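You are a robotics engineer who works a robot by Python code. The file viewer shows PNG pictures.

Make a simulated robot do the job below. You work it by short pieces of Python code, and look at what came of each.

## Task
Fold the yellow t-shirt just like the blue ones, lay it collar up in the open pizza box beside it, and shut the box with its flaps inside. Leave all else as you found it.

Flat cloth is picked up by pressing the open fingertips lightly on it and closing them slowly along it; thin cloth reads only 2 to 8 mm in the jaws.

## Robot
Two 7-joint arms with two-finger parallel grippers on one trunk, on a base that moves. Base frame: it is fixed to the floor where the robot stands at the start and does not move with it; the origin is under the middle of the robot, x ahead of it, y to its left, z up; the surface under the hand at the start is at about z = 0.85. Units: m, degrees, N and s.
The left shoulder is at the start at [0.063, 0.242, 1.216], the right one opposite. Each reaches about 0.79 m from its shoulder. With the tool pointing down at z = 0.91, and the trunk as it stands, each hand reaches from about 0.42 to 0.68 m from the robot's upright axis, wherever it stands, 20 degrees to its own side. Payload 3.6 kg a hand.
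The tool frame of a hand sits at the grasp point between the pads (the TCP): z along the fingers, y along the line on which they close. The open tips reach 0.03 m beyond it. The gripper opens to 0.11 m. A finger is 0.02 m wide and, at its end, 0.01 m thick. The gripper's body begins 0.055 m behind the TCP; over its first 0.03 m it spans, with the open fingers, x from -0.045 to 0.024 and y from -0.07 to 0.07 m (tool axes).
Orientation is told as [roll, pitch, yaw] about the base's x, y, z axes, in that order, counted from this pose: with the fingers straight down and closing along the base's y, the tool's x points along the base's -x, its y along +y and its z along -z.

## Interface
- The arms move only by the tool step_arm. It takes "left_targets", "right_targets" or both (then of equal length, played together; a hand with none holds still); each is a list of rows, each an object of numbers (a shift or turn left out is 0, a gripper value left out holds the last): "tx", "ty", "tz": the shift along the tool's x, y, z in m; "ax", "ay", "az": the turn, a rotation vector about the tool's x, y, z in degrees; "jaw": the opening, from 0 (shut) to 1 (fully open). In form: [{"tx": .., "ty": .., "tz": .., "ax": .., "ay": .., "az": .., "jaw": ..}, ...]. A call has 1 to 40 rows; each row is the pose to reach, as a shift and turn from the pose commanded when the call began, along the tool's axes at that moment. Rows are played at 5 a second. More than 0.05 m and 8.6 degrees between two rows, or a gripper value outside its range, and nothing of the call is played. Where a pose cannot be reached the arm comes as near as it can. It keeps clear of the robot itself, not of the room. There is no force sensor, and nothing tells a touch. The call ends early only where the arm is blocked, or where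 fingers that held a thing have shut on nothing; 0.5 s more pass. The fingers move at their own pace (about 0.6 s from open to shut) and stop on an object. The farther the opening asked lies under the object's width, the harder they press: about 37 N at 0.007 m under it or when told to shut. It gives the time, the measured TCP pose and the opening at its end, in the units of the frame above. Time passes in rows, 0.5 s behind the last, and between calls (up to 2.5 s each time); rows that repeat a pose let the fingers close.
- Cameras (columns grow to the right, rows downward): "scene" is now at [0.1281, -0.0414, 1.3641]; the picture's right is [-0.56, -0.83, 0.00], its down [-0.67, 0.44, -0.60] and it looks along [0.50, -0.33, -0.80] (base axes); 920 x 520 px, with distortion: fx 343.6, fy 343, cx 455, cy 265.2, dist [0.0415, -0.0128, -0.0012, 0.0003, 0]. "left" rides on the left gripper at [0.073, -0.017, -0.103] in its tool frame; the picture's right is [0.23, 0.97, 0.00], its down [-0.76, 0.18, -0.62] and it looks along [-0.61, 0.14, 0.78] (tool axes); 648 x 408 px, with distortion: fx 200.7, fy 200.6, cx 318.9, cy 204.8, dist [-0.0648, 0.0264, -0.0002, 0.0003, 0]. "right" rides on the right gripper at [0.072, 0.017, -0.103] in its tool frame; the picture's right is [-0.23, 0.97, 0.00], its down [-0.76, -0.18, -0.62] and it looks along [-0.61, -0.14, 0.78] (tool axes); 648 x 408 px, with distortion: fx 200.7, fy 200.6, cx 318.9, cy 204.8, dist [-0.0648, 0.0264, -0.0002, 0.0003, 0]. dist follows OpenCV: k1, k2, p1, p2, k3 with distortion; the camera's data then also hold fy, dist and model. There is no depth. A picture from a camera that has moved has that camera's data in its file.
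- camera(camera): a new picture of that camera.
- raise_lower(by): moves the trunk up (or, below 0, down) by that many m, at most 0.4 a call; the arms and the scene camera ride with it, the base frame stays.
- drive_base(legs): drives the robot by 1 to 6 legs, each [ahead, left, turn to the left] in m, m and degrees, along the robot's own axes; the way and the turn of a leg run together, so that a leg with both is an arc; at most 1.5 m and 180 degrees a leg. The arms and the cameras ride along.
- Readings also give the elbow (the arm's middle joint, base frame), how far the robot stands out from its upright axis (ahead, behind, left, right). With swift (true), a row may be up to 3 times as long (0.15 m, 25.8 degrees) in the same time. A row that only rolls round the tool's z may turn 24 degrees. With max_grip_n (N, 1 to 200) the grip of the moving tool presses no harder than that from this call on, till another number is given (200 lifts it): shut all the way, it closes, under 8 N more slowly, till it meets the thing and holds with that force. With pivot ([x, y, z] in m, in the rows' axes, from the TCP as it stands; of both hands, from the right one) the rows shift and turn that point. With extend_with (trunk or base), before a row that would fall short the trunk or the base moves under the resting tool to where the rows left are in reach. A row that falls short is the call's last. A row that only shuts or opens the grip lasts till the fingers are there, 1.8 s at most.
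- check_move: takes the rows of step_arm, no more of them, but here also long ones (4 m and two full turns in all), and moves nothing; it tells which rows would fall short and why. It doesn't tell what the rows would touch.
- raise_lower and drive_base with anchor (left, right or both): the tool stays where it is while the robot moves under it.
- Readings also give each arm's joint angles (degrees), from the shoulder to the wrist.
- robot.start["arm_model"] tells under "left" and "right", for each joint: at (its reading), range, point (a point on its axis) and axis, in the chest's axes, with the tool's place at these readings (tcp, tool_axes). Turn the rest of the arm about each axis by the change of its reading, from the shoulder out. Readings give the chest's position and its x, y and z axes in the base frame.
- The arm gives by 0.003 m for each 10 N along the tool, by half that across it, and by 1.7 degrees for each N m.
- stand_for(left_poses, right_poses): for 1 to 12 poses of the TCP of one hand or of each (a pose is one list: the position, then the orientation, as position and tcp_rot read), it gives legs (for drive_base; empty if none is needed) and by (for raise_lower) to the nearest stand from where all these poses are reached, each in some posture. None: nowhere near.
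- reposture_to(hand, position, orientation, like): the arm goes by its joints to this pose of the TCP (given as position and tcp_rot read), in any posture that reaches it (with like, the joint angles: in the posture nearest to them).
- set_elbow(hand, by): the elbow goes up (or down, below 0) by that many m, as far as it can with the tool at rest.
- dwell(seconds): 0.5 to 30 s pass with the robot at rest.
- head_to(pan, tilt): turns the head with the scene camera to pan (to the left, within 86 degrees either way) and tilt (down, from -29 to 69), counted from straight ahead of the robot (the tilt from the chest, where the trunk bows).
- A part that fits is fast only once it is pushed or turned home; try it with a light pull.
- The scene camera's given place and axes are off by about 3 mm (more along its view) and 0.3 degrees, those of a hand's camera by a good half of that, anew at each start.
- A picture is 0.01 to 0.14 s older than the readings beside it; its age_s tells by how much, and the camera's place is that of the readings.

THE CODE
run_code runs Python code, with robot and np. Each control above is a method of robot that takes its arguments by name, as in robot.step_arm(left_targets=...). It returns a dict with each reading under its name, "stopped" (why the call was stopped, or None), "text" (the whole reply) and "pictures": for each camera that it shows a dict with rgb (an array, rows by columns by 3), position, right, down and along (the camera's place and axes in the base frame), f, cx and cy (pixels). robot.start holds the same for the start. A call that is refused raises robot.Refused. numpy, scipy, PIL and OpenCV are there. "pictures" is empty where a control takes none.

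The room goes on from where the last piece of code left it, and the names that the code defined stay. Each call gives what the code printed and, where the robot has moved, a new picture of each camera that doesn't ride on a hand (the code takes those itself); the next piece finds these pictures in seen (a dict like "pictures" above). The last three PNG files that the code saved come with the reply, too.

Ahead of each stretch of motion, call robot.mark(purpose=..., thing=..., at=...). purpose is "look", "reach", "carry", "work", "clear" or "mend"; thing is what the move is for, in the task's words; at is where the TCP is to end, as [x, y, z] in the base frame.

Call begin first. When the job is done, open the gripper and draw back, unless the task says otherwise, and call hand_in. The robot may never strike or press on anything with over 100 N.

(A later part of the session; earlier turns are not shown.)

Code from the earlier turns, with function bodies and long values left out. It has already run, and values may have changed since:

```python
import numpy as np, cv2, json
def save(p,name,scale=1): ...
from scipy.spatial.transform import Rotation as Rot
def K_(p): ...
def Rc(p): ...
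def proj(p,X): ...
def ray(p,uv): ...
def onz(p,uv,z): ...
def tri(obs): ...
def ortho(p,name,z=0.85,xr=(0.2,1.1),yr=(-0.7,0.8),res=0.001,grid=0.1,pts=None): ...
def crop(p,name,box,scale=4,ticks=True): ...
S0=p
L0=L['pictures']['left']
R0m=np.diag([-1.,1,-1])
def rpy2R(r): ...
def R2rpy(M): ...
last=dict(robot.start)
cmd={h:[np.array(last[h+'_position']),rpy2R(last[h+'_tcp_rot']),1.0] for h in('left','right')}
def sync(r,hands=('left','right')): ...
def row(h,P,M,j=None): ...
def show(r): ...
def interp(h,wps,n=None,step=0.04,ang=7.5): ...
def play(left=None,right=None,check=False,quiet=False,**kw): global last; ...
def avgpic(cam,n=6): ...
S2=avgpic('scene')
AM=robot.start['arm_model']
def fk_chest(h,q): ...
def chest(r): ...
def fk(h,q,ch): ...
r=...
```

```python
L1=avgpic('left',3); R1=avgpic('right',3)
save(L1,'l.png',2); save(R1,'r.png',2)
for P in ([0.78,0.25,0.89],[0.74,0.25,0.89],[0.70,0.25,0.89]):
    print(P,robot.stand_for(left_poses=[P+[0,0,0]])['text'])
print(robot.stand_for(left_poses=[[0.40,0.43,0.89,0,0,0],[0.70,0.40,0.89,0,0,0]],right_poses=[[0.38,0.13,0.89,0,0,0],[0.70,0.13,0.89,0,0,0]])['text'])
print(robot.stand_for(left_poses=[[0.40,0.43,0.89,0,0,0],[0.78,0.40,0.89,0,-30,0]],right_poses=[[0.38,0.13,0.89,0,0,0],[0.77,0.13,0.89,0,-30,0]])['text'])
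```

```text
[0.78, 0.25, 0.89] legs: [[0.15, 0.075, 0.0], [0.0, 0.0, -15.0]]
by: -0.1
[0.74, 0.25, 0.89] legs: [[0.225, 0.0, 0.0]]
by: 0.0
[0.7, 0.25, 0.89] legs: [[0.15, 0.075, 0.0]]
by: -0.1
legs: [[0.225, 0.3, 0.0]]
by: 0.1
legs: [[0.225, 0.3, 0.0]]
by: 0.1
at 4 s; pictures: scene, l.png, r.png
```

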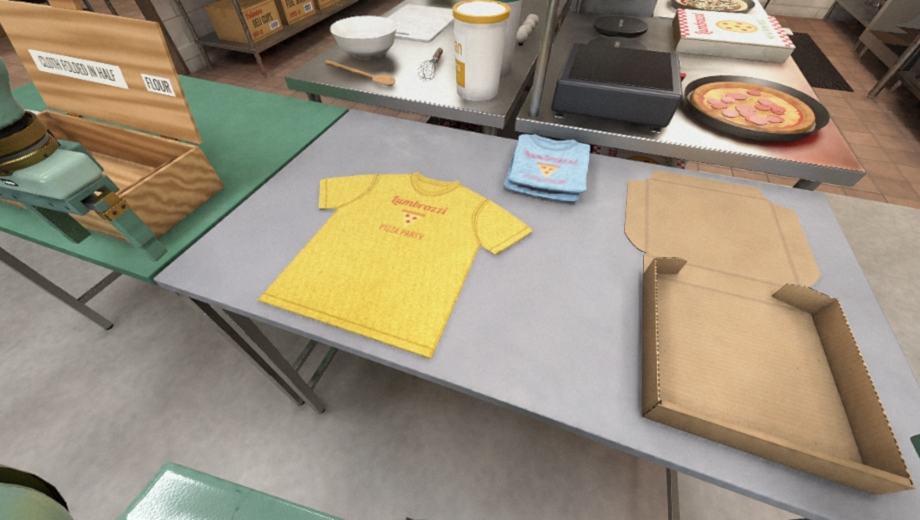

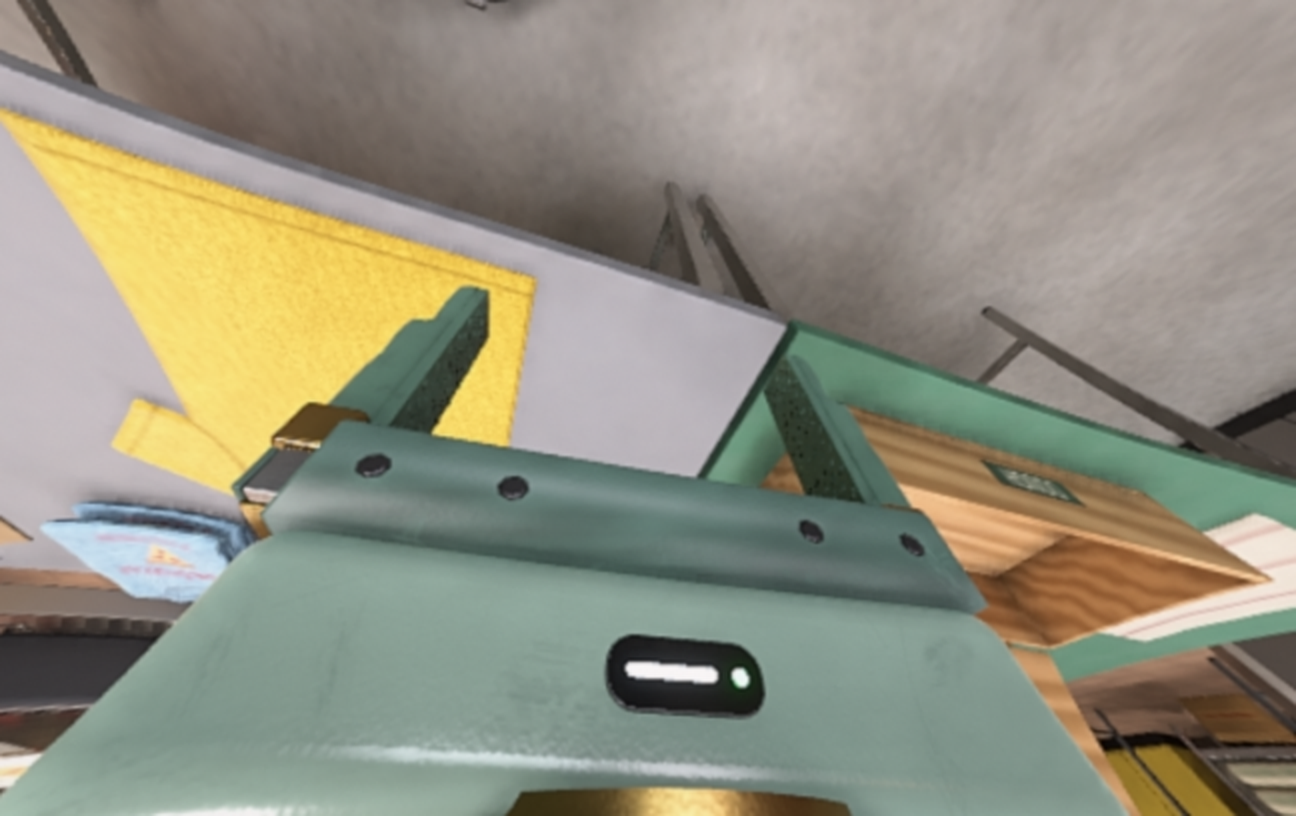

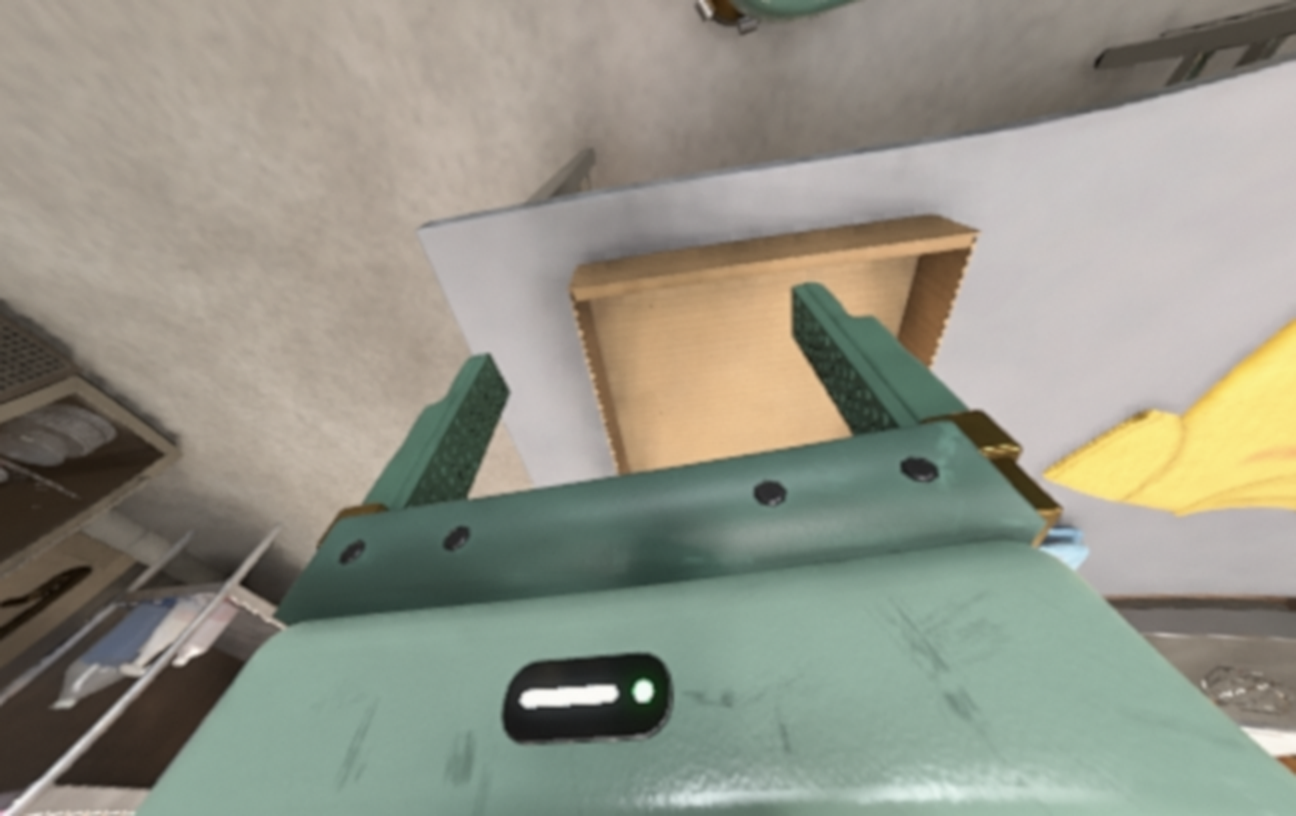

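```python
print('feet',onz(S2,[(323,411),(302,404),(111,328)],0).round(3), onz(S0,[(532,384)],0).round(3))
print('base front',onz(S2,[(168,462),(340,520)],0.3).round(3))
def ymask(p):
    hsv=cv2.cvtColor(p['rgb'],cv2.COLOR_RGB2HSV).astype(int)
    return ((hsv[...,0]>=20)&(hsv[...,0]<=33)&(hsv[...,1]>95)&(hsv[...,2]>130)).astype(np.uint8)
crop(L1,'c.png',(230,115,300,165),12)
crop(L0,'c2.png',(400,150,600,240),6)
crop(S2,'c3.png',(620,160,920,510),3)
```

```text
feet [[0.42  0.615 0.   ]
 [0.423 0.705 0.   ]
 [0.507 1.686 0.   ]] [[ 0.325 -0.536  0.   ]]
base front [[0.137 0.818 0.3  ]
 [0.138 0.313 0.3  ]]
at 4 s; pictures: c.png, c2.png, c3.png
```

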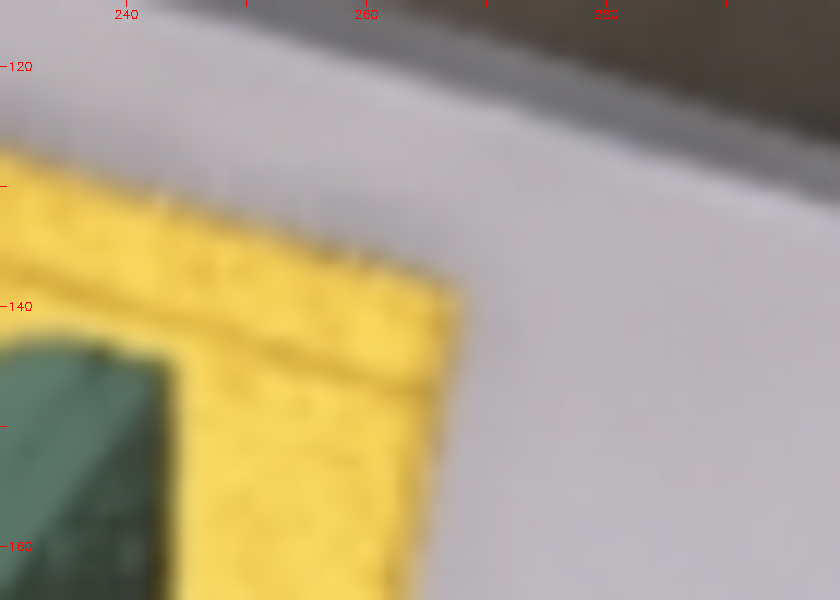

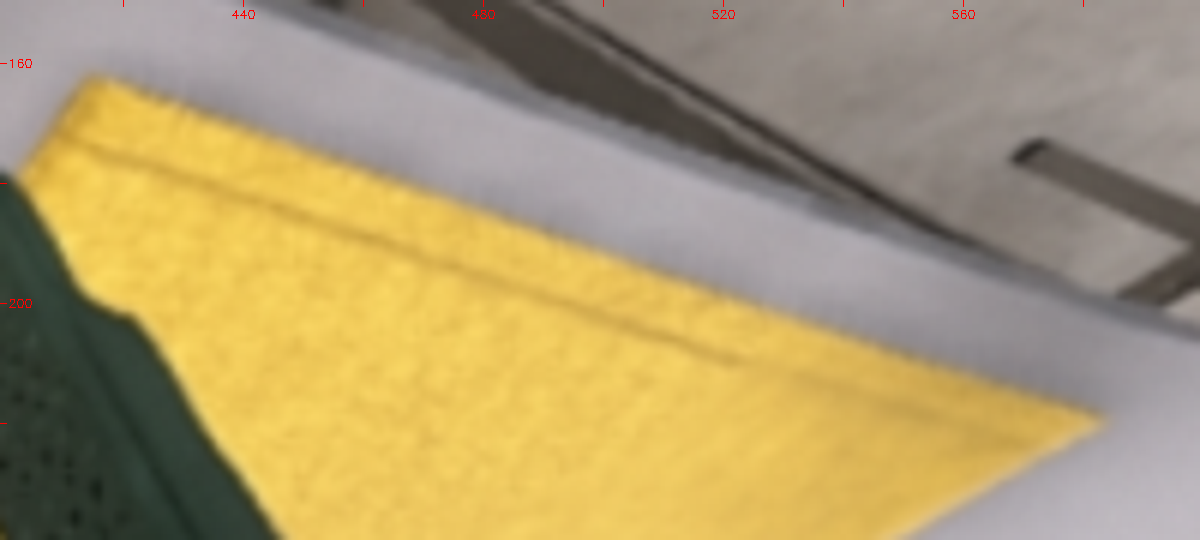

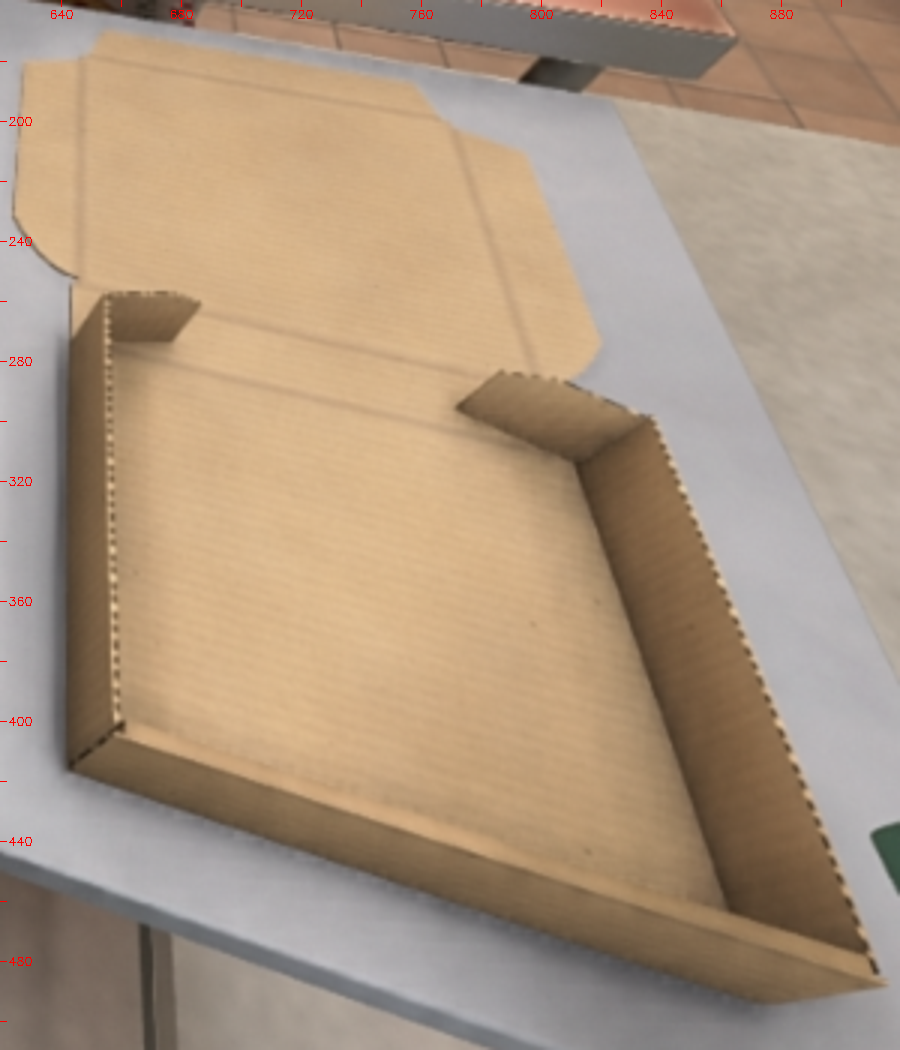

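```python
hl=[(S2,(257.3,299.3)),(L1,(268.3,138.3)),(L0,(584,219.5))]
hr=[(S2,(430.7,357.5)),(L0,(414.5,161.2)),(S0,(260,428.5))]
print(tri(hl)); print(tri(hl[:2])); print(tri(hl[1:])); print(tri(hr))
print('table left corner',tri([(S2,(153.5,279.5)),(L1,(394,162))]))
# box
print('box FL bottom',tri([(S2,(642.5,416)),(L0,(157,99.5)),(R1,(467,107)),(S0,(455.5,314))]))
print('box FL top',tri([(S2,(659,404)),(L0,(119,113)),(R1,(489,115.5)),(S0,(454.5,299))]))
print('box FR top',tri([(S2,(914,487)),(R1,(285.5,144)),(S0,(586,238.5))]))
print('box FR bot',tri([(S2,(877,494)),(R1,(288,132.5)),(S0,(579,254))]))
crop(R1,'c.png',(270,95,500,245),5)
crop(L0,'c2.png',(0,30,200,310),4)
crop(S0,'c3.png',(320,90,600,320),4)
```

```text
(array([0.38969887, 0.4510812 , 0.85124195]), [array([1.1, 0.8]), array([0.1, 3. ]), array([ 3.4, -1.7])])
(array([0.38626738, 0.45077717, 0.85433179]), [array([-0.7,  1.4]), array([-0.4,  1.7])])
(array([0.3898157 , 0.44995634, 0.84989355]), [array([-0.5,  2.7]), array([ 1.7, -2.3])])
(array([0.36554511, 0.12102663, 0.84693907]), [array([-0., -0.]), array([ 0., -0.]), array([-0., -0.])])
table left corner (array([0.3791216 , 0.66335039, 0.85102191]), [array([-0.6,  0.8]), array([-0.4,  0.9])])
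box FL bottom (array([ 0.35513993, -0.19271505,  0.85781387]), [array([-0.5,  0.6]), array([-4. , -3.8]), array([-0.8,  5.1]), array([-0.6,  2.6])])
box FL top (array([ 0.35580523, -0.19310325,  0.90645081]), [array([-1.2,  0.5]), array([-4.1, -6. ]), array([-0.6,  6.9]), array([0.3, 2. ])])
box FR top (array([ 0.33050106, -0.45125391,  0.91087798]), [array([0.6, 2.4]), array([1.1, 3. ]), array([0.7, 0.7])])
box FR bot (array([ 0.3309167 , -0.45347267,  0.86416643]), [array([1.7, 2.2]), array([1.1, 2.9]), array([0.5, 1.2])])
at 4 s; pictures: c.png, c2.png, c3.png
```

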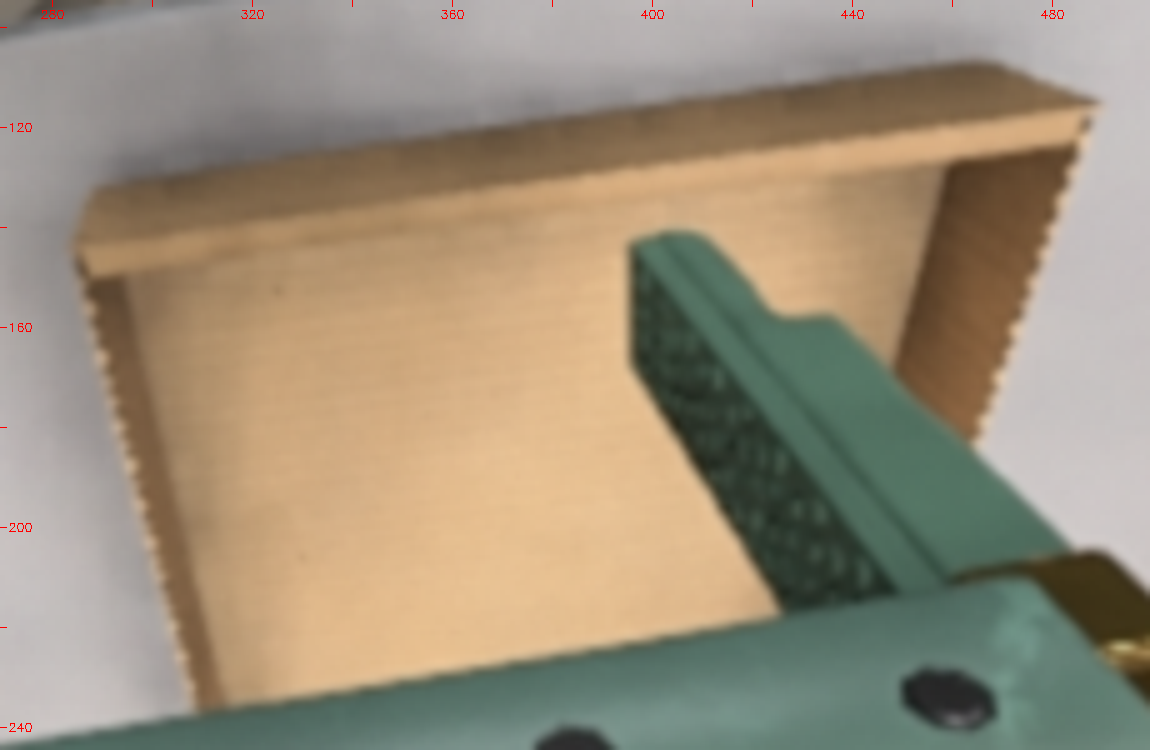

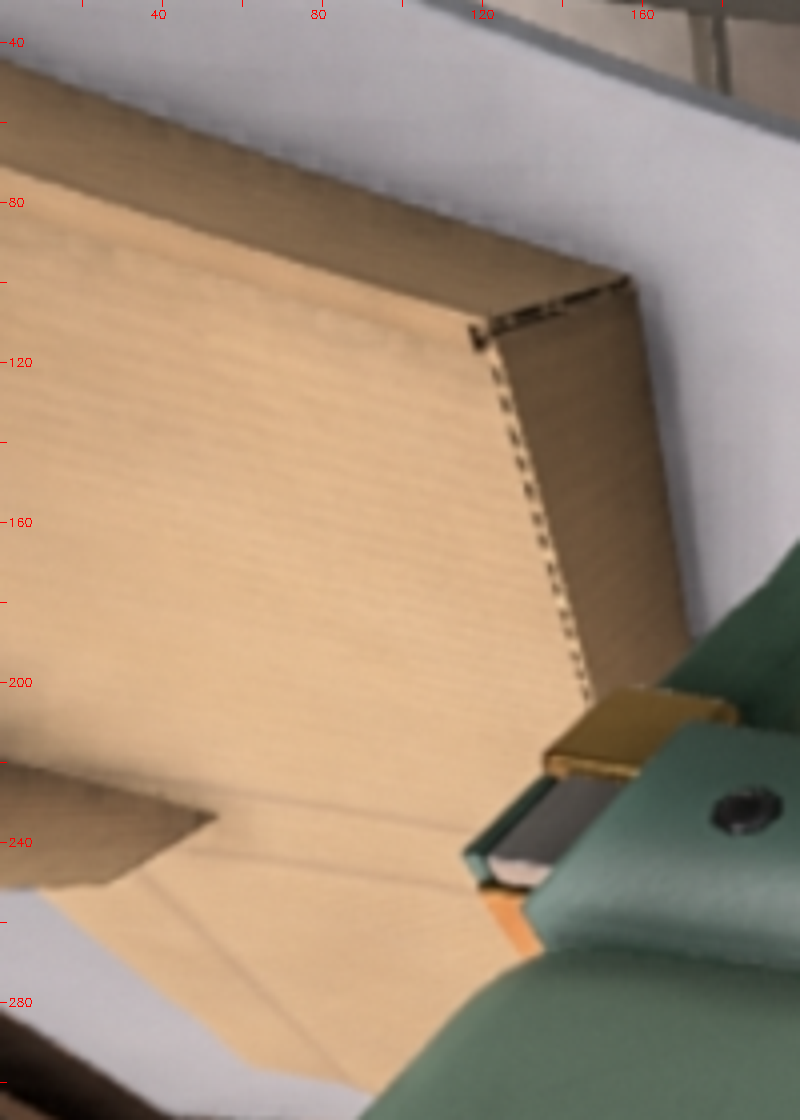

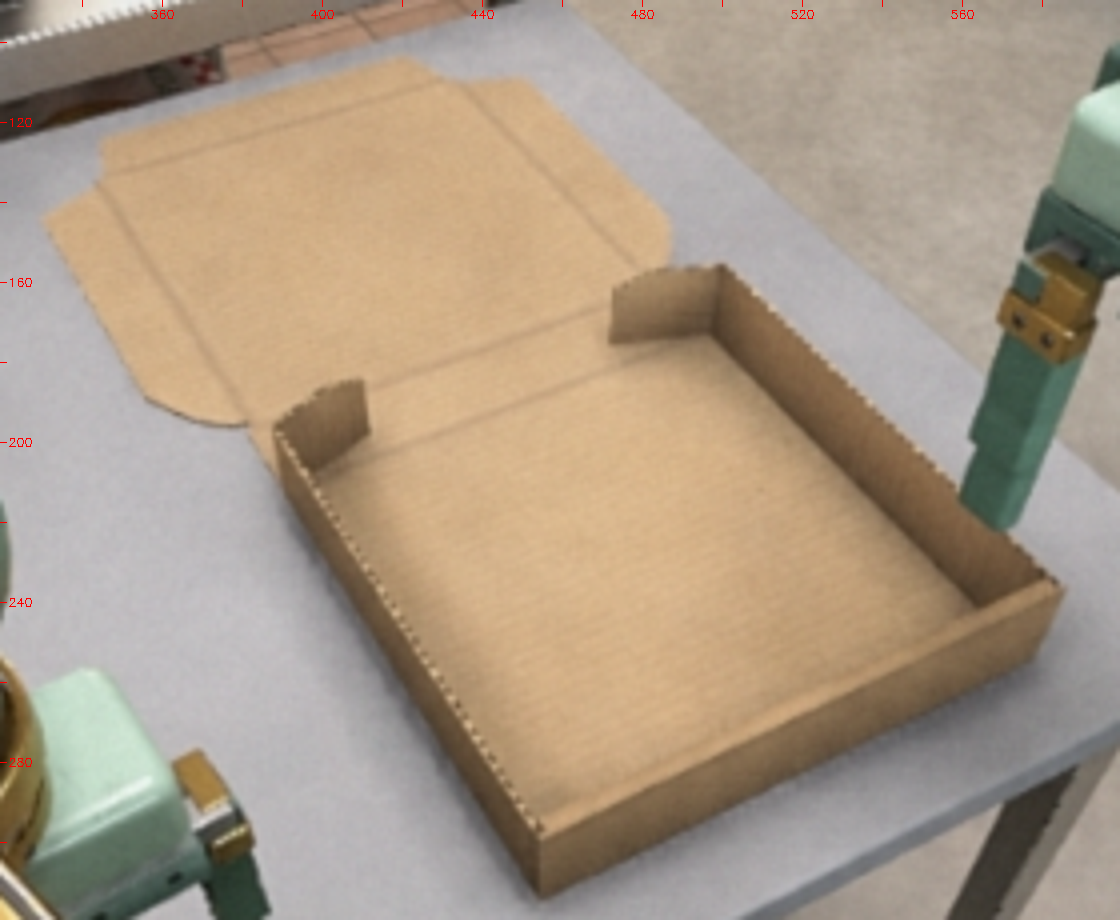

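```python
def outline(p,z=0.853,eps=0.004,roi=None):
    res=0.001; xr=(0.2,1.1); yr=(-0.7,0.8)
    im=ortho(p,None,z=z,xr=xr,yr=yr,grid=0)
    m=ymask({'rgb':im}); m=cv2.morphologyEx(m,cv2.MORPH_OPEN,np.ones((3,3)))
    cs,_=cv2.findContours(m,cv2.RETR_EXTERNAL,cv2.CHAIN_APPROX_NONE); c=max(cs,key=cv2.contourArea)
    a=cv2.approxPolyDP(c,eps/res,True).reshape(-1,2)
    return np.c_[xr[1]-a[:,1]*res,yr[1]-a[:,0]*res]
o=outline(S2); print(o.round(3))
print('chest silhouette at z=.85',onz(S0,[(385,519),(500,430),(603,353)],0.85).round(3))
for z in (0.85,0.75):
  for x in (0.25,0.2,0.17,0.14,0.11,0.08,0.05):
    r=robot.check_move(right_targets=[row('right',[0.35,-0.2,z+0.05],rpy2R([0,20,0])),row('right',[x,-0.02,z],rpy2R([30,35,0]))]); print(z,x,r['text'][:260])
```

```text
[[0.739 0.518]
 [0.731 0.519]
 [0.649 0.477]
 [0.643 0.464]
 [0.651 0.438]
 [0.643 0.433]
 [0.39  0.451]
 [0.364 0.12 ]
 [0.618 0.099]
 [0.624 0.095]
 [0.61  0.063]
 [0.616 0.054]
 [0.687 0.002]
 [0.697 0.002]
 [0.708 0.012]
 [0.77  0.106]
 [0.803 0.175]
 [0.821 0.196]
 [0.813 0.214]
 [0.811 0.253]
 [0.818 0.285]
 [0.829 0.303]
 [0.818 0.32 ]
 [0.789 0.417]]
chest silhouette at z=.85 [[ 0.18   0.024  0.85 ]
 [ 0.18  -0.15   0.85 ]
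 [ 0.178 -0.352  0.85 ]]
0.85 0.25 right hand would fall short: row 2 (row 2: joint 1, 2 at its end (1 is at the shoulder); short by 0.207 m and 33.0 degrees; another posture of the arm reaches the last pose; with extend_with the robot looks for a place from which the rows are in reach)
0.85 0.2 right hand would fall short: row 2 (row 2: joint 1, 2 at its end (1 is at the shoulder); short by 0.229 m and 32.0 degrees; another posture of the arm reaches the last pose; with extend_with the robot looks for a place from which the rows are in reach)
0.85 0.17 right hand would fall short: row 2 (row 2: joint 1, 2 at its end (1 is at the shoulder); short by 0.249 m and 32.0 degrees; the last pose is in reach with the trunk moved by 0.05 m; with extend_with the robot looks for a place from which the rows are in reach)
0.85 0.14 right hand would fall short: row 2 (row 2: joint 1, 2 at its end (1 is at the shoulder); short by 0.27 m and 32.0 degrees; the last pose is in reach with the trunk moved by 0.05 m; with extend_with the robot looks for a place from which the rows are in reach)
0.85 0.11 right hand would fall short: row 2 (row 2: joint 1, 2 at its end (1 is at the shoulder); short by 0.283 m and 31.0 degrees; no clear posture reaches the last pose from here; it does with the base 0.0 m ahead and 0.1 to the left; it does with the tool turned by
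0.85 0.08 right hand would fall short: row 2 (row 2: joint 1, 2 at its end (1 is at the shoulder); short by 0.305 m and 31.0 degrees; no clear posture reaches the last pose from here; it does with the base -0.071 m ahead and 0.071 to the left; with extend_with the robot
0.85 0.05 right hand would fall short: row 2 (row 2: joint 1, 2 at its end (1 is at the shoulder); short by 0.321 m and 30.0 degrees; no clear posture reaches the last pose from here; it does with the base 0.0 m ahead and 0.1 to the left and the trunk moved by 0.15; wit
0.75 0.25 right hand would fall short: row 1, 2 (row 1: joint 1, 2 at its end (1 is at the shoulder); short by 0.068 m and 4.0 degrees; another posture of the arm reaches the last pose; with extend_with the robot looks for a place from which the rows are in reach)
0.75 0.2 right hand would fall short: row 1, 2 (row 1: joint 1, 2 at its end (1 is at the shoulder); short by 0.068 m and 4.0 degrees; another posture of the arm reaches the last pose; with extend_with the robot looks for a place from which the rows are in reach)
0.75 0.17 right hand would fall short: row 1, 2 (row 1: joint 1, 2 at its end (1 is at the shoulder); short by 0.068 m and 4.0 degrees; another posture of the arm reaches the last pose; with extend_with the robot looks for a place from which the rows are in reach)
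0.75 0.14 right hand would fall short: row 1, 2 (row 1: joint 1, 2 at its end (1 is at the shoulder); short by 0.068 m and 4.0 degrees; another posture of the arm reaches the last pose; with extend_with the robot looks for a place from which the rows are in reach)
0.75 0.11 right hand would fall short: row 1, 2 (row 1: joint 1, 2 at its end (1 is at the shoulder); short by 0.068 m and 4.0 degrees; no clear posture reaches the last pose from here; it does with the base 0.0 m ahead and 0.1 to the left; with extend_with the robot lo
0.75 0.08 right hand would fall short: row 1, 2 (row 1: joint 1, 2 at its end (1 is at the shoulder); short by 0.068 m and 4.0 degrees; no clear posture reaches the last pose from here; it does with the base 0.0 m ahead and 0.1 to the left; with extend_with the robot lo
0.75 0.05 right hand would fall short: row 1, 2 (row 1: joint 1, 2 at its end (1 is at the shoulder); short by 0.068 m and 4.0 degrees; no clear posture reaches the last pose from here; it does with the base 0.0 m ahead and 0.1 to the left; with extend_with the robot lo
at 4 s; pictures: scene
```

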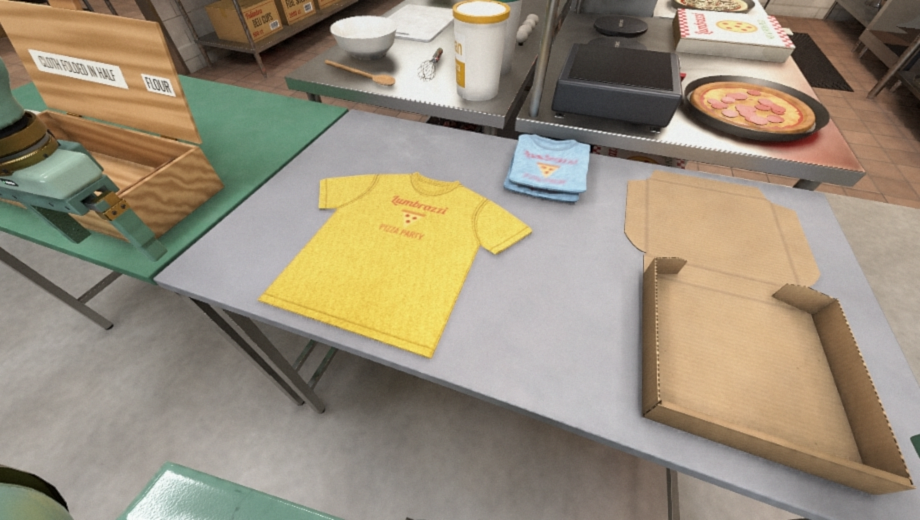

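```python
from scipy.optimize import least_squares
def fk_fast(h,q):
    m=AMn[h]; Rr=np.eye(3); t=np.zeros(3); pts=np.zeros((7,3)); axs=np.zeros((7,3))
    d=np.radians(np.array(q)-m['at'])
    for i in range(7):
        p=Rr@m['point'][i]+t; a=Rr@m['axis'][i]; pts[i]=p; axs[i]=a
        Kx=np.array([[0,-a[2],a[1]],[a[2],0,-a[0]],[-a[1],a[0],0]]); Ri=np.eye(3)+np.sin(d[i])*Kx+(1-np.cos(d[i]))*Kx@Kx
        Rr=Ri@Rr; t=Ri@(t-p)+p
    return Rr@m['tcp']+t,Rr@m['T'],pts,axs
AMn={h:dict(at=np.array(AM[h]['at']),point=np.array(AM[h]['point']),axis=np.array(AM[h]['axis'])/np.linalg.norm(AM[h]['axis'],axis=1,keepdims=True),tcp=np.array(AM[h]['tcp']),T=Rot.from_matrix(np.array(AM[h]['tool_axes']).T).as_matrix(),rng=np.array(AM[h]['range'])) for h in AM}
def ik(h,P,M,ch,q0,it=60,ns=0.3):
    c,C=ch; Pc=C.T@(np.array(P)-c); Mc=C.T@M; m=AMn[h]; lo,hi=m['rng'].T; q=np.array(q0,float); mid=(lo+hi)/2; half=(hi-lo)/2
    for k in range(it):
        p,Rr,pts,axs=fk_fast(h,q)
        e=np.r_[Pc-p,0.2*Rot.from_matrix(Mc@Rr.T).as_rotvec()]
        J=np.r_[np.cross(axs,p-pts).T,0.2*axs.T]
        Ji=J.T@np.linalg.inv(J@J.T+1e-4*np.eye(6))
        dq=Ji@e
        if k<it-8:
            g=-((q-mid)/half)**5*ns; N=np.eye(7)-np.linalg.pinv(J)@J; dq=dq+N@g
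        s=max(1,np.abs(dq).max()/0.3); q=np.clip(q+np.degrees(dq/s),lo,hi)
    p,Rr,pts,axs=fk_fast(h,q)
    return q,np.linalg.norm(Pc-p),np.degrees(Rot.from_matrix(Mc@Rr.T).magnitude()),c+pts@C.T
def margin(h,q):
    lo,hi=AMn[h]['rng'].T; return np.minimum(q-lo,hi-q)
def chest_at(bx,by,yaw,dz=0,pitch=7):
    Rz=Rot.from_euler('z',yaw,degrees=True).as_matrix()
    return np.array([bx,by,0])+Rz@np.array([0.044,0,1.218+dz]), Rz@Rot.from_euler('y',pitch,degrees=True).as_matrix()
def sols(h,P,M,ch,n=30):
    rng=np.random.default_rng(0); lo,hi=AMn[h]['rng'].T; out=[]
    for i in range(n):
        q,e,a,pts=ik(h,P,M,ch,lo+(hi-lo)*rng.uniform(0.1,0.9,7))
        if e<0.002 and a<1 and not any(np.abs(q-o[0]).max()<20 for o in out): out.append((q,pts[3]))
    return out
ch0=chest_at(0,0,0)
for h,s in(('left',1),('right',-1)):
    for nm,P,rp in(('hem',[0.33,s*0.14,0.88],[0,0,-s*90]),('side',[0.5,s*0.15,0.88],[0,0,0])):
        print(h,nm)
        for q,el in sols(h,P,rpy2R(rp),ch0): print('   ',q.round(),'margin',margin(h,q).min().round(),'elbow',el.round(2))
```

```text
left hem
    [  75.   41.  -97.  127. -148.  101.  148.] margin 16.0 elbow [0.3  0.42 1.12]
    [  69.   41.  -91.  127.   95. -106.   30.] margin 17.0 elbow [0.29 0.43 1.1 ]
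left side
    [ 80.  31. -91.  89. 104. -95.  88.] margin 54.0 elbow [0.33 0.38 1.13]
    [  94.   28. -113.   89. -114.   77. -140.] margin 32.0 elbow [0.35 0.37 1.19]
    [  35.  -21.    7.   89.   41. -154.   58.] margin 2.0 elbow [0.23 0.13 0.97]
right hem
    [  75.   41.  -97.  127. -148.  101.  148.] margin 16.0 elbow [ 0.3  -0.42  1.12]
    [  69.   41.  -91.  127.   95. -106.   30.] margin 17.0 elbow [ 0.29 -0.42  1.1 ]
right side
    [ 80.  31. -91.  89. 104. -95.  88.] margin 54.0 elbow [ 0.33 -0.38  1.13]
    [  94.   28. -113.   89. -114.   77. -140.] margin 32.0 elbow [ 0.35 -0.37  1.19]
    [  35.  -21.    7.   89.   41. -153.   58.] margin 2.0 elbow [ 0.23 -0.13  0.97]
at 4 s; pictures: none, as the robot has not moved
```

```python
def tool(yaw,pitch=0,roll=0):
    # yaw about the fingers first, then lean: pitch<0 points the fingers ahead, roll>0 points them left (robot/table axes)
    return Rot.from_euler('y',pitch,degrees=True).as_matrix()@Rot.from_euler('x',roll,degrees=True).as_matrix()@Rot.from_euler('z',yaw,degrees=True).as_matrix()@R0m
qg=np.array([69,41,-91,127,95,-106,30.])
for dz in (0,0.1):
  ch=chest_at(0,0,0,dz); print('dz',dz)
  for z in (0.88,1.1,1.33):
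    for pit in (20,0,-25,-45):
        s=''
        for x in (0.18,0.22,0.26,0.30,0.34,0.4,0.5,0.58,0.62,0.66,0.70,0.74):
            q,e,a,pts=ik('left',[x,0.145,z],tool(-90,pit),ch,qg)
            s+=' %.2f:%3s'%(x,int(margin('left',q).min()) if e<0.002 and a<1 else '--')
        print(z,pit,s)
```

```text
dz 0
0.88 20  0.18:  3 0.22:  9 0.26: 16 0.30: 24 0.34: 33 0.40: 40 0.50: 37 0.58: -- 0.62: -- 0.66: -- 0.70: -- 0.74: --
0.88 0  0.18: -- 0.22: -- 0.26:  4 0.30: 11 0.34: 18 0.40: 30 0.50: 53 0.58: 41 0.62: 31 0.66: -- 0.70: -- 0.74: --
0.88 -25  0.18: -- 0.22: -- 0.26: -- 0.30:  0 0.34:  6 0.40: 16 0.50: 36 0.58: 51 0.62: 45 0.66: 39 0.70: 29 0.74: --
0.88 -45  0.18: -- 0.22: -- 0.26: -- 0.30:  0 0.34:  4 0.40: 12 0.50: 29 0.58: 47 0.62: 50 0.66: 45 0.70: 39 0.74: 30
1.1 20  0.18: -- 0.22:  1 0.26:  6 0.30:  5 0.34:  5 0.40:  3 0.50:  0 0.58:  0 0.62: -- 0.66: -- 0.70: -- 0.74: --
1.1 0  0.18: -- 0.22: -- 0.26: -- 0.30:  5 0.34: 12 0.40: 25 0.50: 26 0.58: 29 0.62: 35 0.66: -- 0.70: -- 0.74: --
1.1 -25  0.18: -- 0.22: -- 0.26: -- 0.30: -- 0.34: -- 0.40:  8 0.50: 29 0.58: 49 0.62: 50 0.66: 44 0.70: 35 0.74: --
1.1 -45  0.18: -- 0.22: -- 0.26: -- 0.30: -- 0.34: -- 0.40: -- 0.50: 16 0.58: 34 0.62: 44 0.66: 51 0.70: 45 0.74: 38
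1.33 20  0.18: -- 0.22: -- 0.26: -- 0.30: -- 0.34: -- 0.40: -- 0.50: -- 0.58: -- 0.62: -- 0.66: -- 0.70: -- 0.74: --
1.33 0  0.18: -- 0.22: -- 0.26: -- 0.30: -- 0.34: -- 0.40: -- 0.50: -- 0.58: -- 0.62: -- 0.66: -- 0.70: -- 0.74: --
1.33 -25  0.18: -- 0.22: -- 0.26: -- 0.30: -- 0.34:  3 0.40: 10 0.50: 21 0.58: 30 0.62: 37 0.66: 23 0.70: -- 0.74: --
1.33 -45  0.18: -- 0.22: -- 0.26:  4 0.30:  9 0.34: 12 0.40: 20 0.50: 36 0.58: 47 0.62: 48 0.66: 42 0.70: 34 0.74:  9
dz 0.1
0.88 20  0.18: 19 0.22: 24 0.26: 30 0.30: 38 0.34: 46 0.40: 51 0.50: 35 0.58: -- 0.62: -- 0.66: -- 0.70: -- 0.74: --
0.88 0  0.18:  9 0.22: 13 0.26: 18 0.30: 24 0.34: 31 0.40: 43 0.50: 47 0.58: 32 0.62: -- 0.66: -- 0.70: -- 0.74: --
0.88 -25  0.18:  8 0.22: 10 0.26: 13 0.30: 17 0.34: 22 0.40: 30 0.50: 50 0.58: 44 0.62: 38 0.66: 29 0.70: -- 0.74: --
0.88 -45  0.18: 16 0.22: 16 0.26: 17 0.30: 19 0.34: 23 0.40: 29 0.50: 45 0.58: 48 0.62: 43 0.66: 37 0.70: 27 0.74: --
1.1 20  0.18: -- 0.22:  0 0.26:  8 0.30: 16 0.34: 24 0.40: 21 0.50: 17 0.58: 24 0.62: -- 0.66: -- 0.70: -- 0.74: --
1.1 0  0.18: -- 0.22: -- 0.26: -- 0.30:  3 0.34: 11 0.40: 24 0.50: 42 0.58: 45 0.62: 37 0.66:  9 0.70: -- 0.74: --
1.1 -25  0.18: -- 0.22: -- 0.26: -- 0.30: -- 0.34: -- 0.40:  7 0.50: 28 0.58: 49 0.62: 50 0.66: 44 0.70: 35 0.74:  9
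1.1 -45  0.18: -- 0.22: -- 0.26: -- 0.30: -- 0.34: -- 0.40: -- 0.50: 18 0.58: 36 0.62: 46 0.66: 50 0.70: 44 0.74: 37
1.33 20  0.18: -- 0.22: -- 0.26: -- 0.30: -- 0.34: -- 0.40: -- 0.50: -- 0.58: -- 0.62: -- 0.66: -- 0.70: -- 0.74: --
1.33 0  0.18: -- 0.22: -- 0.26: -- 0.30: -- 0.34: -- 0.40:  1 0.50:  5 0.58:  9 0.62: 14 0.66: -- 0.70: -- 0.74: --
1.33 -25  0.18: -- 0.22: -- 0.26:  0 0.30:  4 0.34:  9 0.40: 19 0.50: 35 0.58: 42 0.62: 46 0.66: 38 0.70: 26 0.74: --
1.33 -45  0.18: -- 0.22: -- 0.26: -- 0.30: -- 0.34: -- 0.40:  5 0.50: 23 0.58: 41 0.62: 51 0.66: 48 0.70: 42 0.74: 34
at 4 s; pictures: none, as the robot has not moved
```

```python
TY=-4.5
RT=Rot.from_euler('z',TY,degrees=True).as_matrix()
def W(u,v,z): return RT@np.array([u,v,z])
def UV(P): return np.array(P)@RT
def TT(yaw,pitch=0,roll=0): return RT@tool(yaw,pitch,roll)
def leg_to(u,v,yaw):
    x,y,hd=last['robot x, y, heading']; P=W(u,v,0); d=P[:2]-[x,y]
    a=np.radians(hd); loc=np.array([np.cos(a)*d[0]+np.sin(a)*d[1],-np.sin(a)*d[0]+np.cos(a)*d[1]])
    t=np.radians(yaw-hd)
    if abs(t)>1e-4:
        A=np.array([[np.sin(t),-(1-np.cos(t))],[1-np.cos(t),np.sin(t)]])/t; loc=np.linalg.solve(A,loc)
    return [float(loc[0]),float(loc[1]),float(np.degrees(t))]
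robot.mark(purpose='reach',thing='yellow t-shirt',at=[0.33,0.52,1.16])
last=robot.raise_lower(by=0.1); show(last); sync(last)
lg=leg_to(0.0,0.314,TY); print(lg)
last=robot.drive_base(legs=[lg],anchor='left'); show(last); sync(last)
last=robot.head_to(pan=0,tilt=58); print(last['head pan, tilt'])
```

```text
t 6.1 stopped None
  left [0.3305, 0.5205, 1.1594] [0.1, 0.0, 0.1] w 0.1101 q [41.8, 98.0, -37.8, 107.3, 130.9, -108.3, 47.1] elb [0.0422, 0.5528, 1.3509]
  right [0.3125, -0.4046, 1.1583] [0.4, 0.2, 0.3] w 0.1101 q [2.0, 120.0, -10.3, 127.2, -91.5, 75.1, -171.3] elb [0.072, -0.5141, 1.4681]
  base [-0.0002, 0.0023, 0.1] chest [0.021, 0.0003, 1.3174] [0.9984, 0.0, -0.0565] trunk [-0.431, 0.332] out [0.39, 0.27, 0.62, 0.59]
[0.012892989803913202, 0.31154007681660917, -4.6000000000000005]
t 12.7 stopped None
  left [0.3291, 0.5197, 1.1602] [-0.2, -0.1, 0.0] w 0.1101 q [67.7, 59.0, -53.5, 142.7, 146.9, -139.4, 138.1] elb [0.2739, 0.788, 1.2561]
  right [0.3042, -0.1186, 1.1593] [0.3, 0.2, -4.2] w 0.1101 q [1.8, 120.0, -10.3, 127.2, -91.7, 75.0, -171.1] elb [0.056, -0.2102, 1.469]
  base [0.0247, 0.3108, -4.6] chest [0.0449, 0.3082, 1.319] [0.9953, -0.0792, -0.0554] trunk [-0.432, 0.331] out [0.36, 0.28, 0.57, 0.59]
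[-0.1, 58.1]
at 14 s; pictures: scene
```

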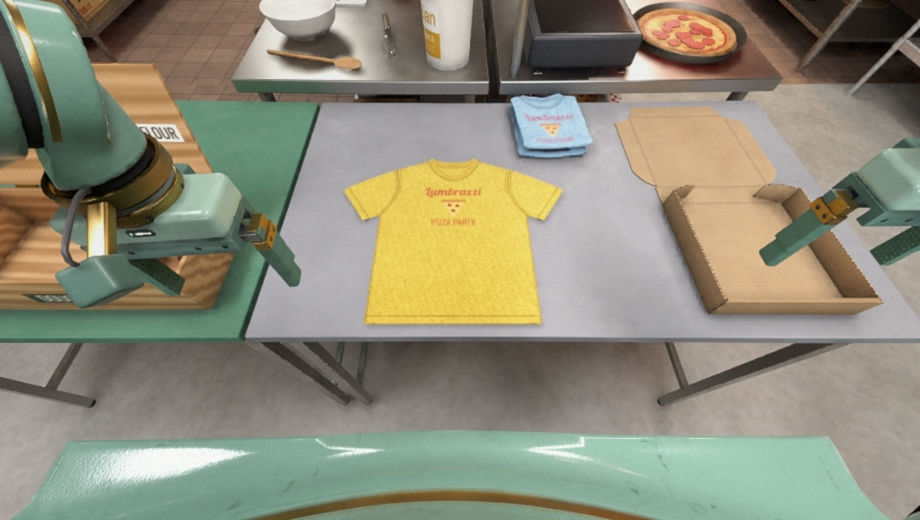

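```python
S3=avgpic('scene')
def orthoT(p,name,z=0.853,ur=(0.25,1.1),vr=(-0.15,0.75),res=0.001,grid=0.05,pts=None):
    q=dict(p); q['position']=UV(p['position'])
    for k in('right','down','along'): q[k]=UV(p[k])
    return ortho(q,name,z=z,xr=ur,yr=vr,res=res,grid=grid,pts=pts)
def outlineT(p,z=0.853,eps=0.004):
    res=0.001; ur=(0.2,1.1); vr=(-0.7,0.8)
    im=orthoT(p,None,z=z,ur=ur,vr=vr,grid=0)
    m=ymask({'rgb':im}); m=cv2.morphologyEx(m,cv2.MORPH_OPEN,np.ones((3,3)))
    cs,_=cv2.findContours(m,cv2.RETR_EXTERNAL,cv2.CHAIN_APPROX_NONE); c=max(cs,key=cv2.contourArea)
    a=cv2.approxPolyDP(c,eps/res,True).reshape(-1,2)
    return np.c_[ur[1]-a[:,1]*res,vr[1]-a[:,0]*res]
print(outlineT(S3).round(3))
def ncc_z(pa,pb,ur,vr,zs):
    out=[]
    for z in zs:
        a=orthoT(pa,None,z,ur,vr,grid=0).astype(np.float32)[...,1]; b=orthoT(pb,None,z,ur,vr,grid=0).astype(np.float32)[...,1]
        m=12; res=cv2.matchTemplate(a,b[m:-m,m:-m],cv2.TM_CCOEFF_NORMED); _,mx,_,loc=cv2.minMaxLoc(res)
        out.append((round(z,3),round(mx,2),loc[1]-m,loc[0]-m))
    return out
print('print',ncc_z(S2,S3,(0.56,0.74),(0.22,0.41),np.arange(0.84,0.866,0.005)))
print('blue',ncc_z(S2,S3,(0.78,0.97),(-0.02,0.18),np.arange(0.875,0.92,0.005)))
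orthoT(S3,'o.png')
crop(S3,'c.png',(495,80,605,170),10)
```

```text
[[0.7   0.571]
 [0.685 0.569]
 [0.609 0.521]
 [0.614 0.481]
 [0.356 0.479]
 [0.355 0.148]
 [0.612 0.146]
 [0.616 0.138]
 [0.606 0.116]
 [0.61  0.104]
 [0.688 0.056]
 [0.704 0.061]
 [0.762 0.165]
 [0.794 0.245]
 [0.805 0.257]
 [0.792 0.298]
 [0.793 0.336]
 [0.805 0.369]
 [0.794 0.382]
 [0.745 0.498]]
print [(np.float64(0.84), 0.99, 1, -10), (np.float64(0.845), 0.99, 1, -7), (np.float64(0.85), 0.99, 2, -4), (np.float64(0.855), 0.99, 2, -2), (np.float64(0.86), 0.99, 3, 1), (np.float64(0.865), 0.99, 3, 4)]
blue [(np.float64(0.875), 0.89, 2, -8), (np.float64(0.88), 0.9, 2, -6), (np.float64(0.885), 0.91, 2, -3), (np.float64(0.89), 0.92, 2, -1), (np.float64(0.895), 0.93, 2, 1), (np.float64(0.9), 0.94, 4, 4), (np.float64(0.905), 0.92, 7, 7), (np.float64(0.91), 0.92, 8, 10), (np.float64(0.915), 0.92, 9, 12), (np.float64(0.92), 0.85, 10, 12)]
at 14 s; pictures: o.png, c.png
```

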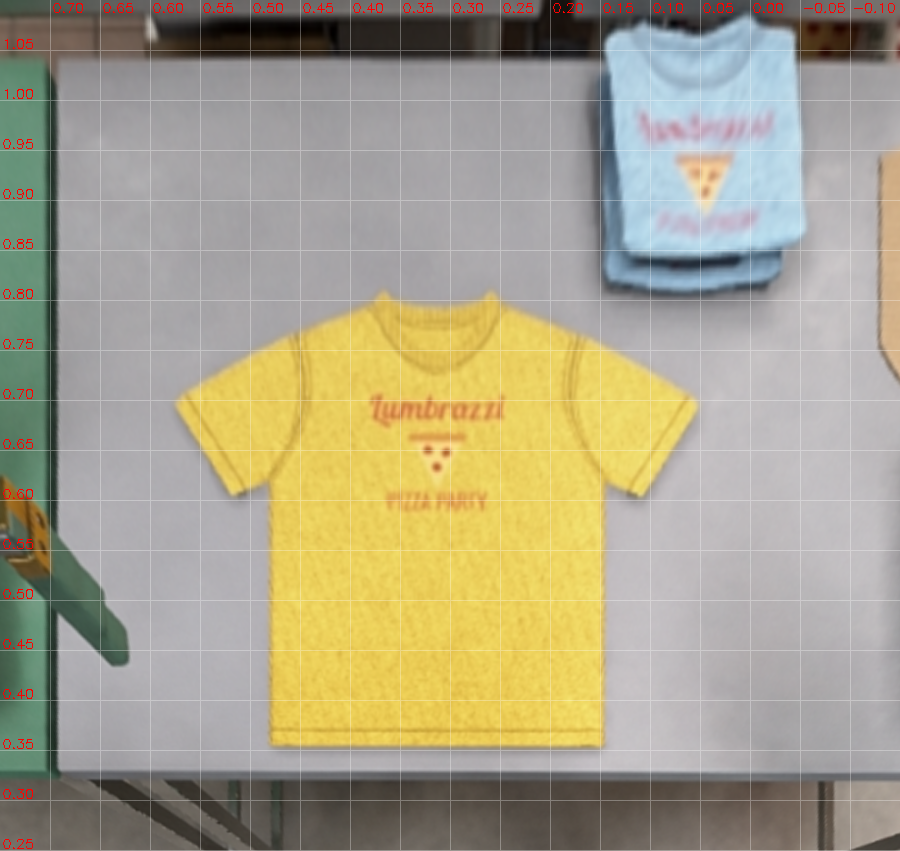

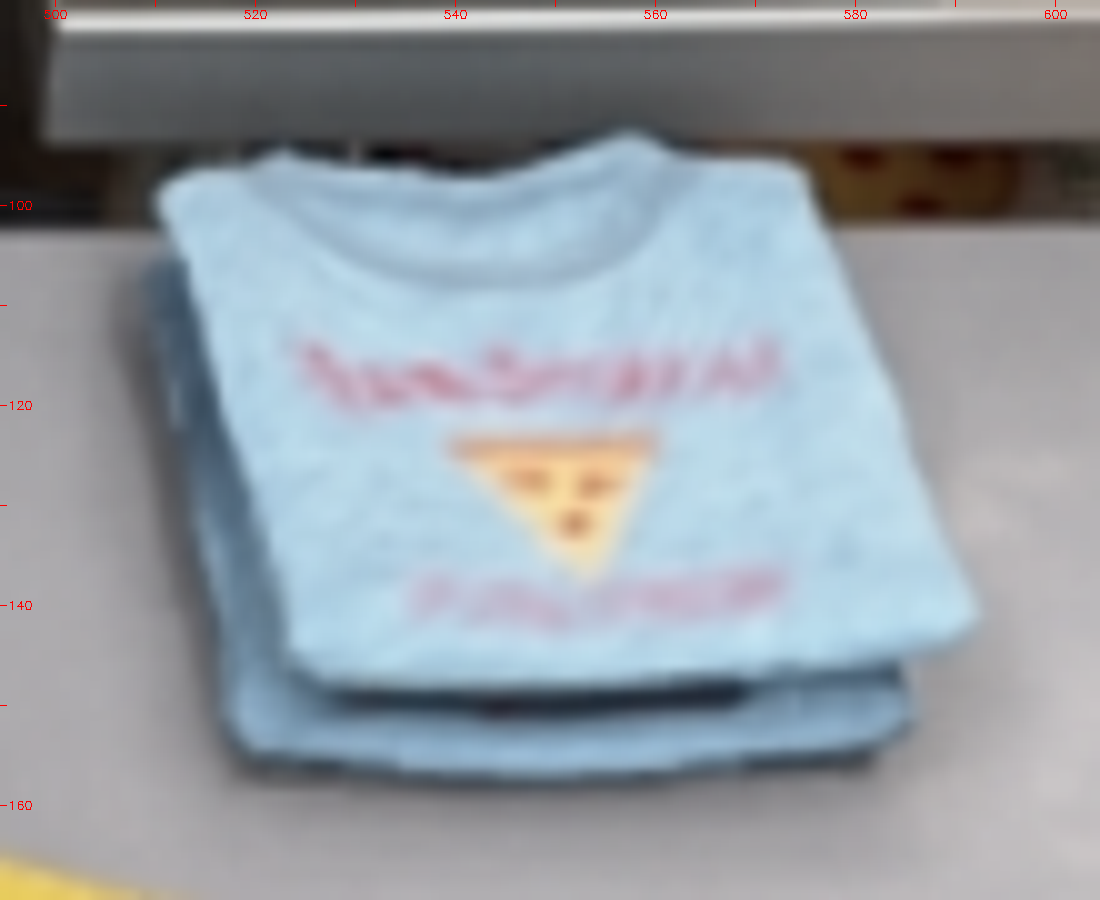

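```python
print('feet',UV(onz(S3,[(369,403),(346,403),(661,403),(93,405)],0)).round(3))
print(UV(tri([(S2,(323,411)),(S3,(369,403))])[0]))
crop(S3,'c.png',(240,320,440,420),6)
ch=chest(last)
VC=0.3135
for h,s in(('left',1),('right',-1)):
    q,e,a,pts=ik(h,W(0.37,VC+s*0.14,0.95),TT(-s*90),ch,qg); print(h,q.round(),e,a,pts[3].round(2))
tl=interp('left',[(W(0.37,VC+0.14,0.93),TT(-90),0.36)])
play(left=tl,check=True)
```

```text
feet [[ 0.368  0.651  0.   ]
 [ 0.368  0.743  0.   ]
 [ 0.369 -0.504  0.   ]
 [ 0.373  1.72  -0.   ]]
[ 0.37397775  0.65807273 -0.02789061]
left [  62.   38.  -87.  111.   93. -101.   15.] 1.942890293094024e-16 4.211595945067871e-14 [0.32 0.7  1.18]
right [  63.   37.  -88.  111.   93. -101.   16.] 2.7194799110210365e-16 2.735429094047448e-14 [ 0.26 -0.12  1.18]
every row is in reach
at 14 s; pictures: scene, c.png
```

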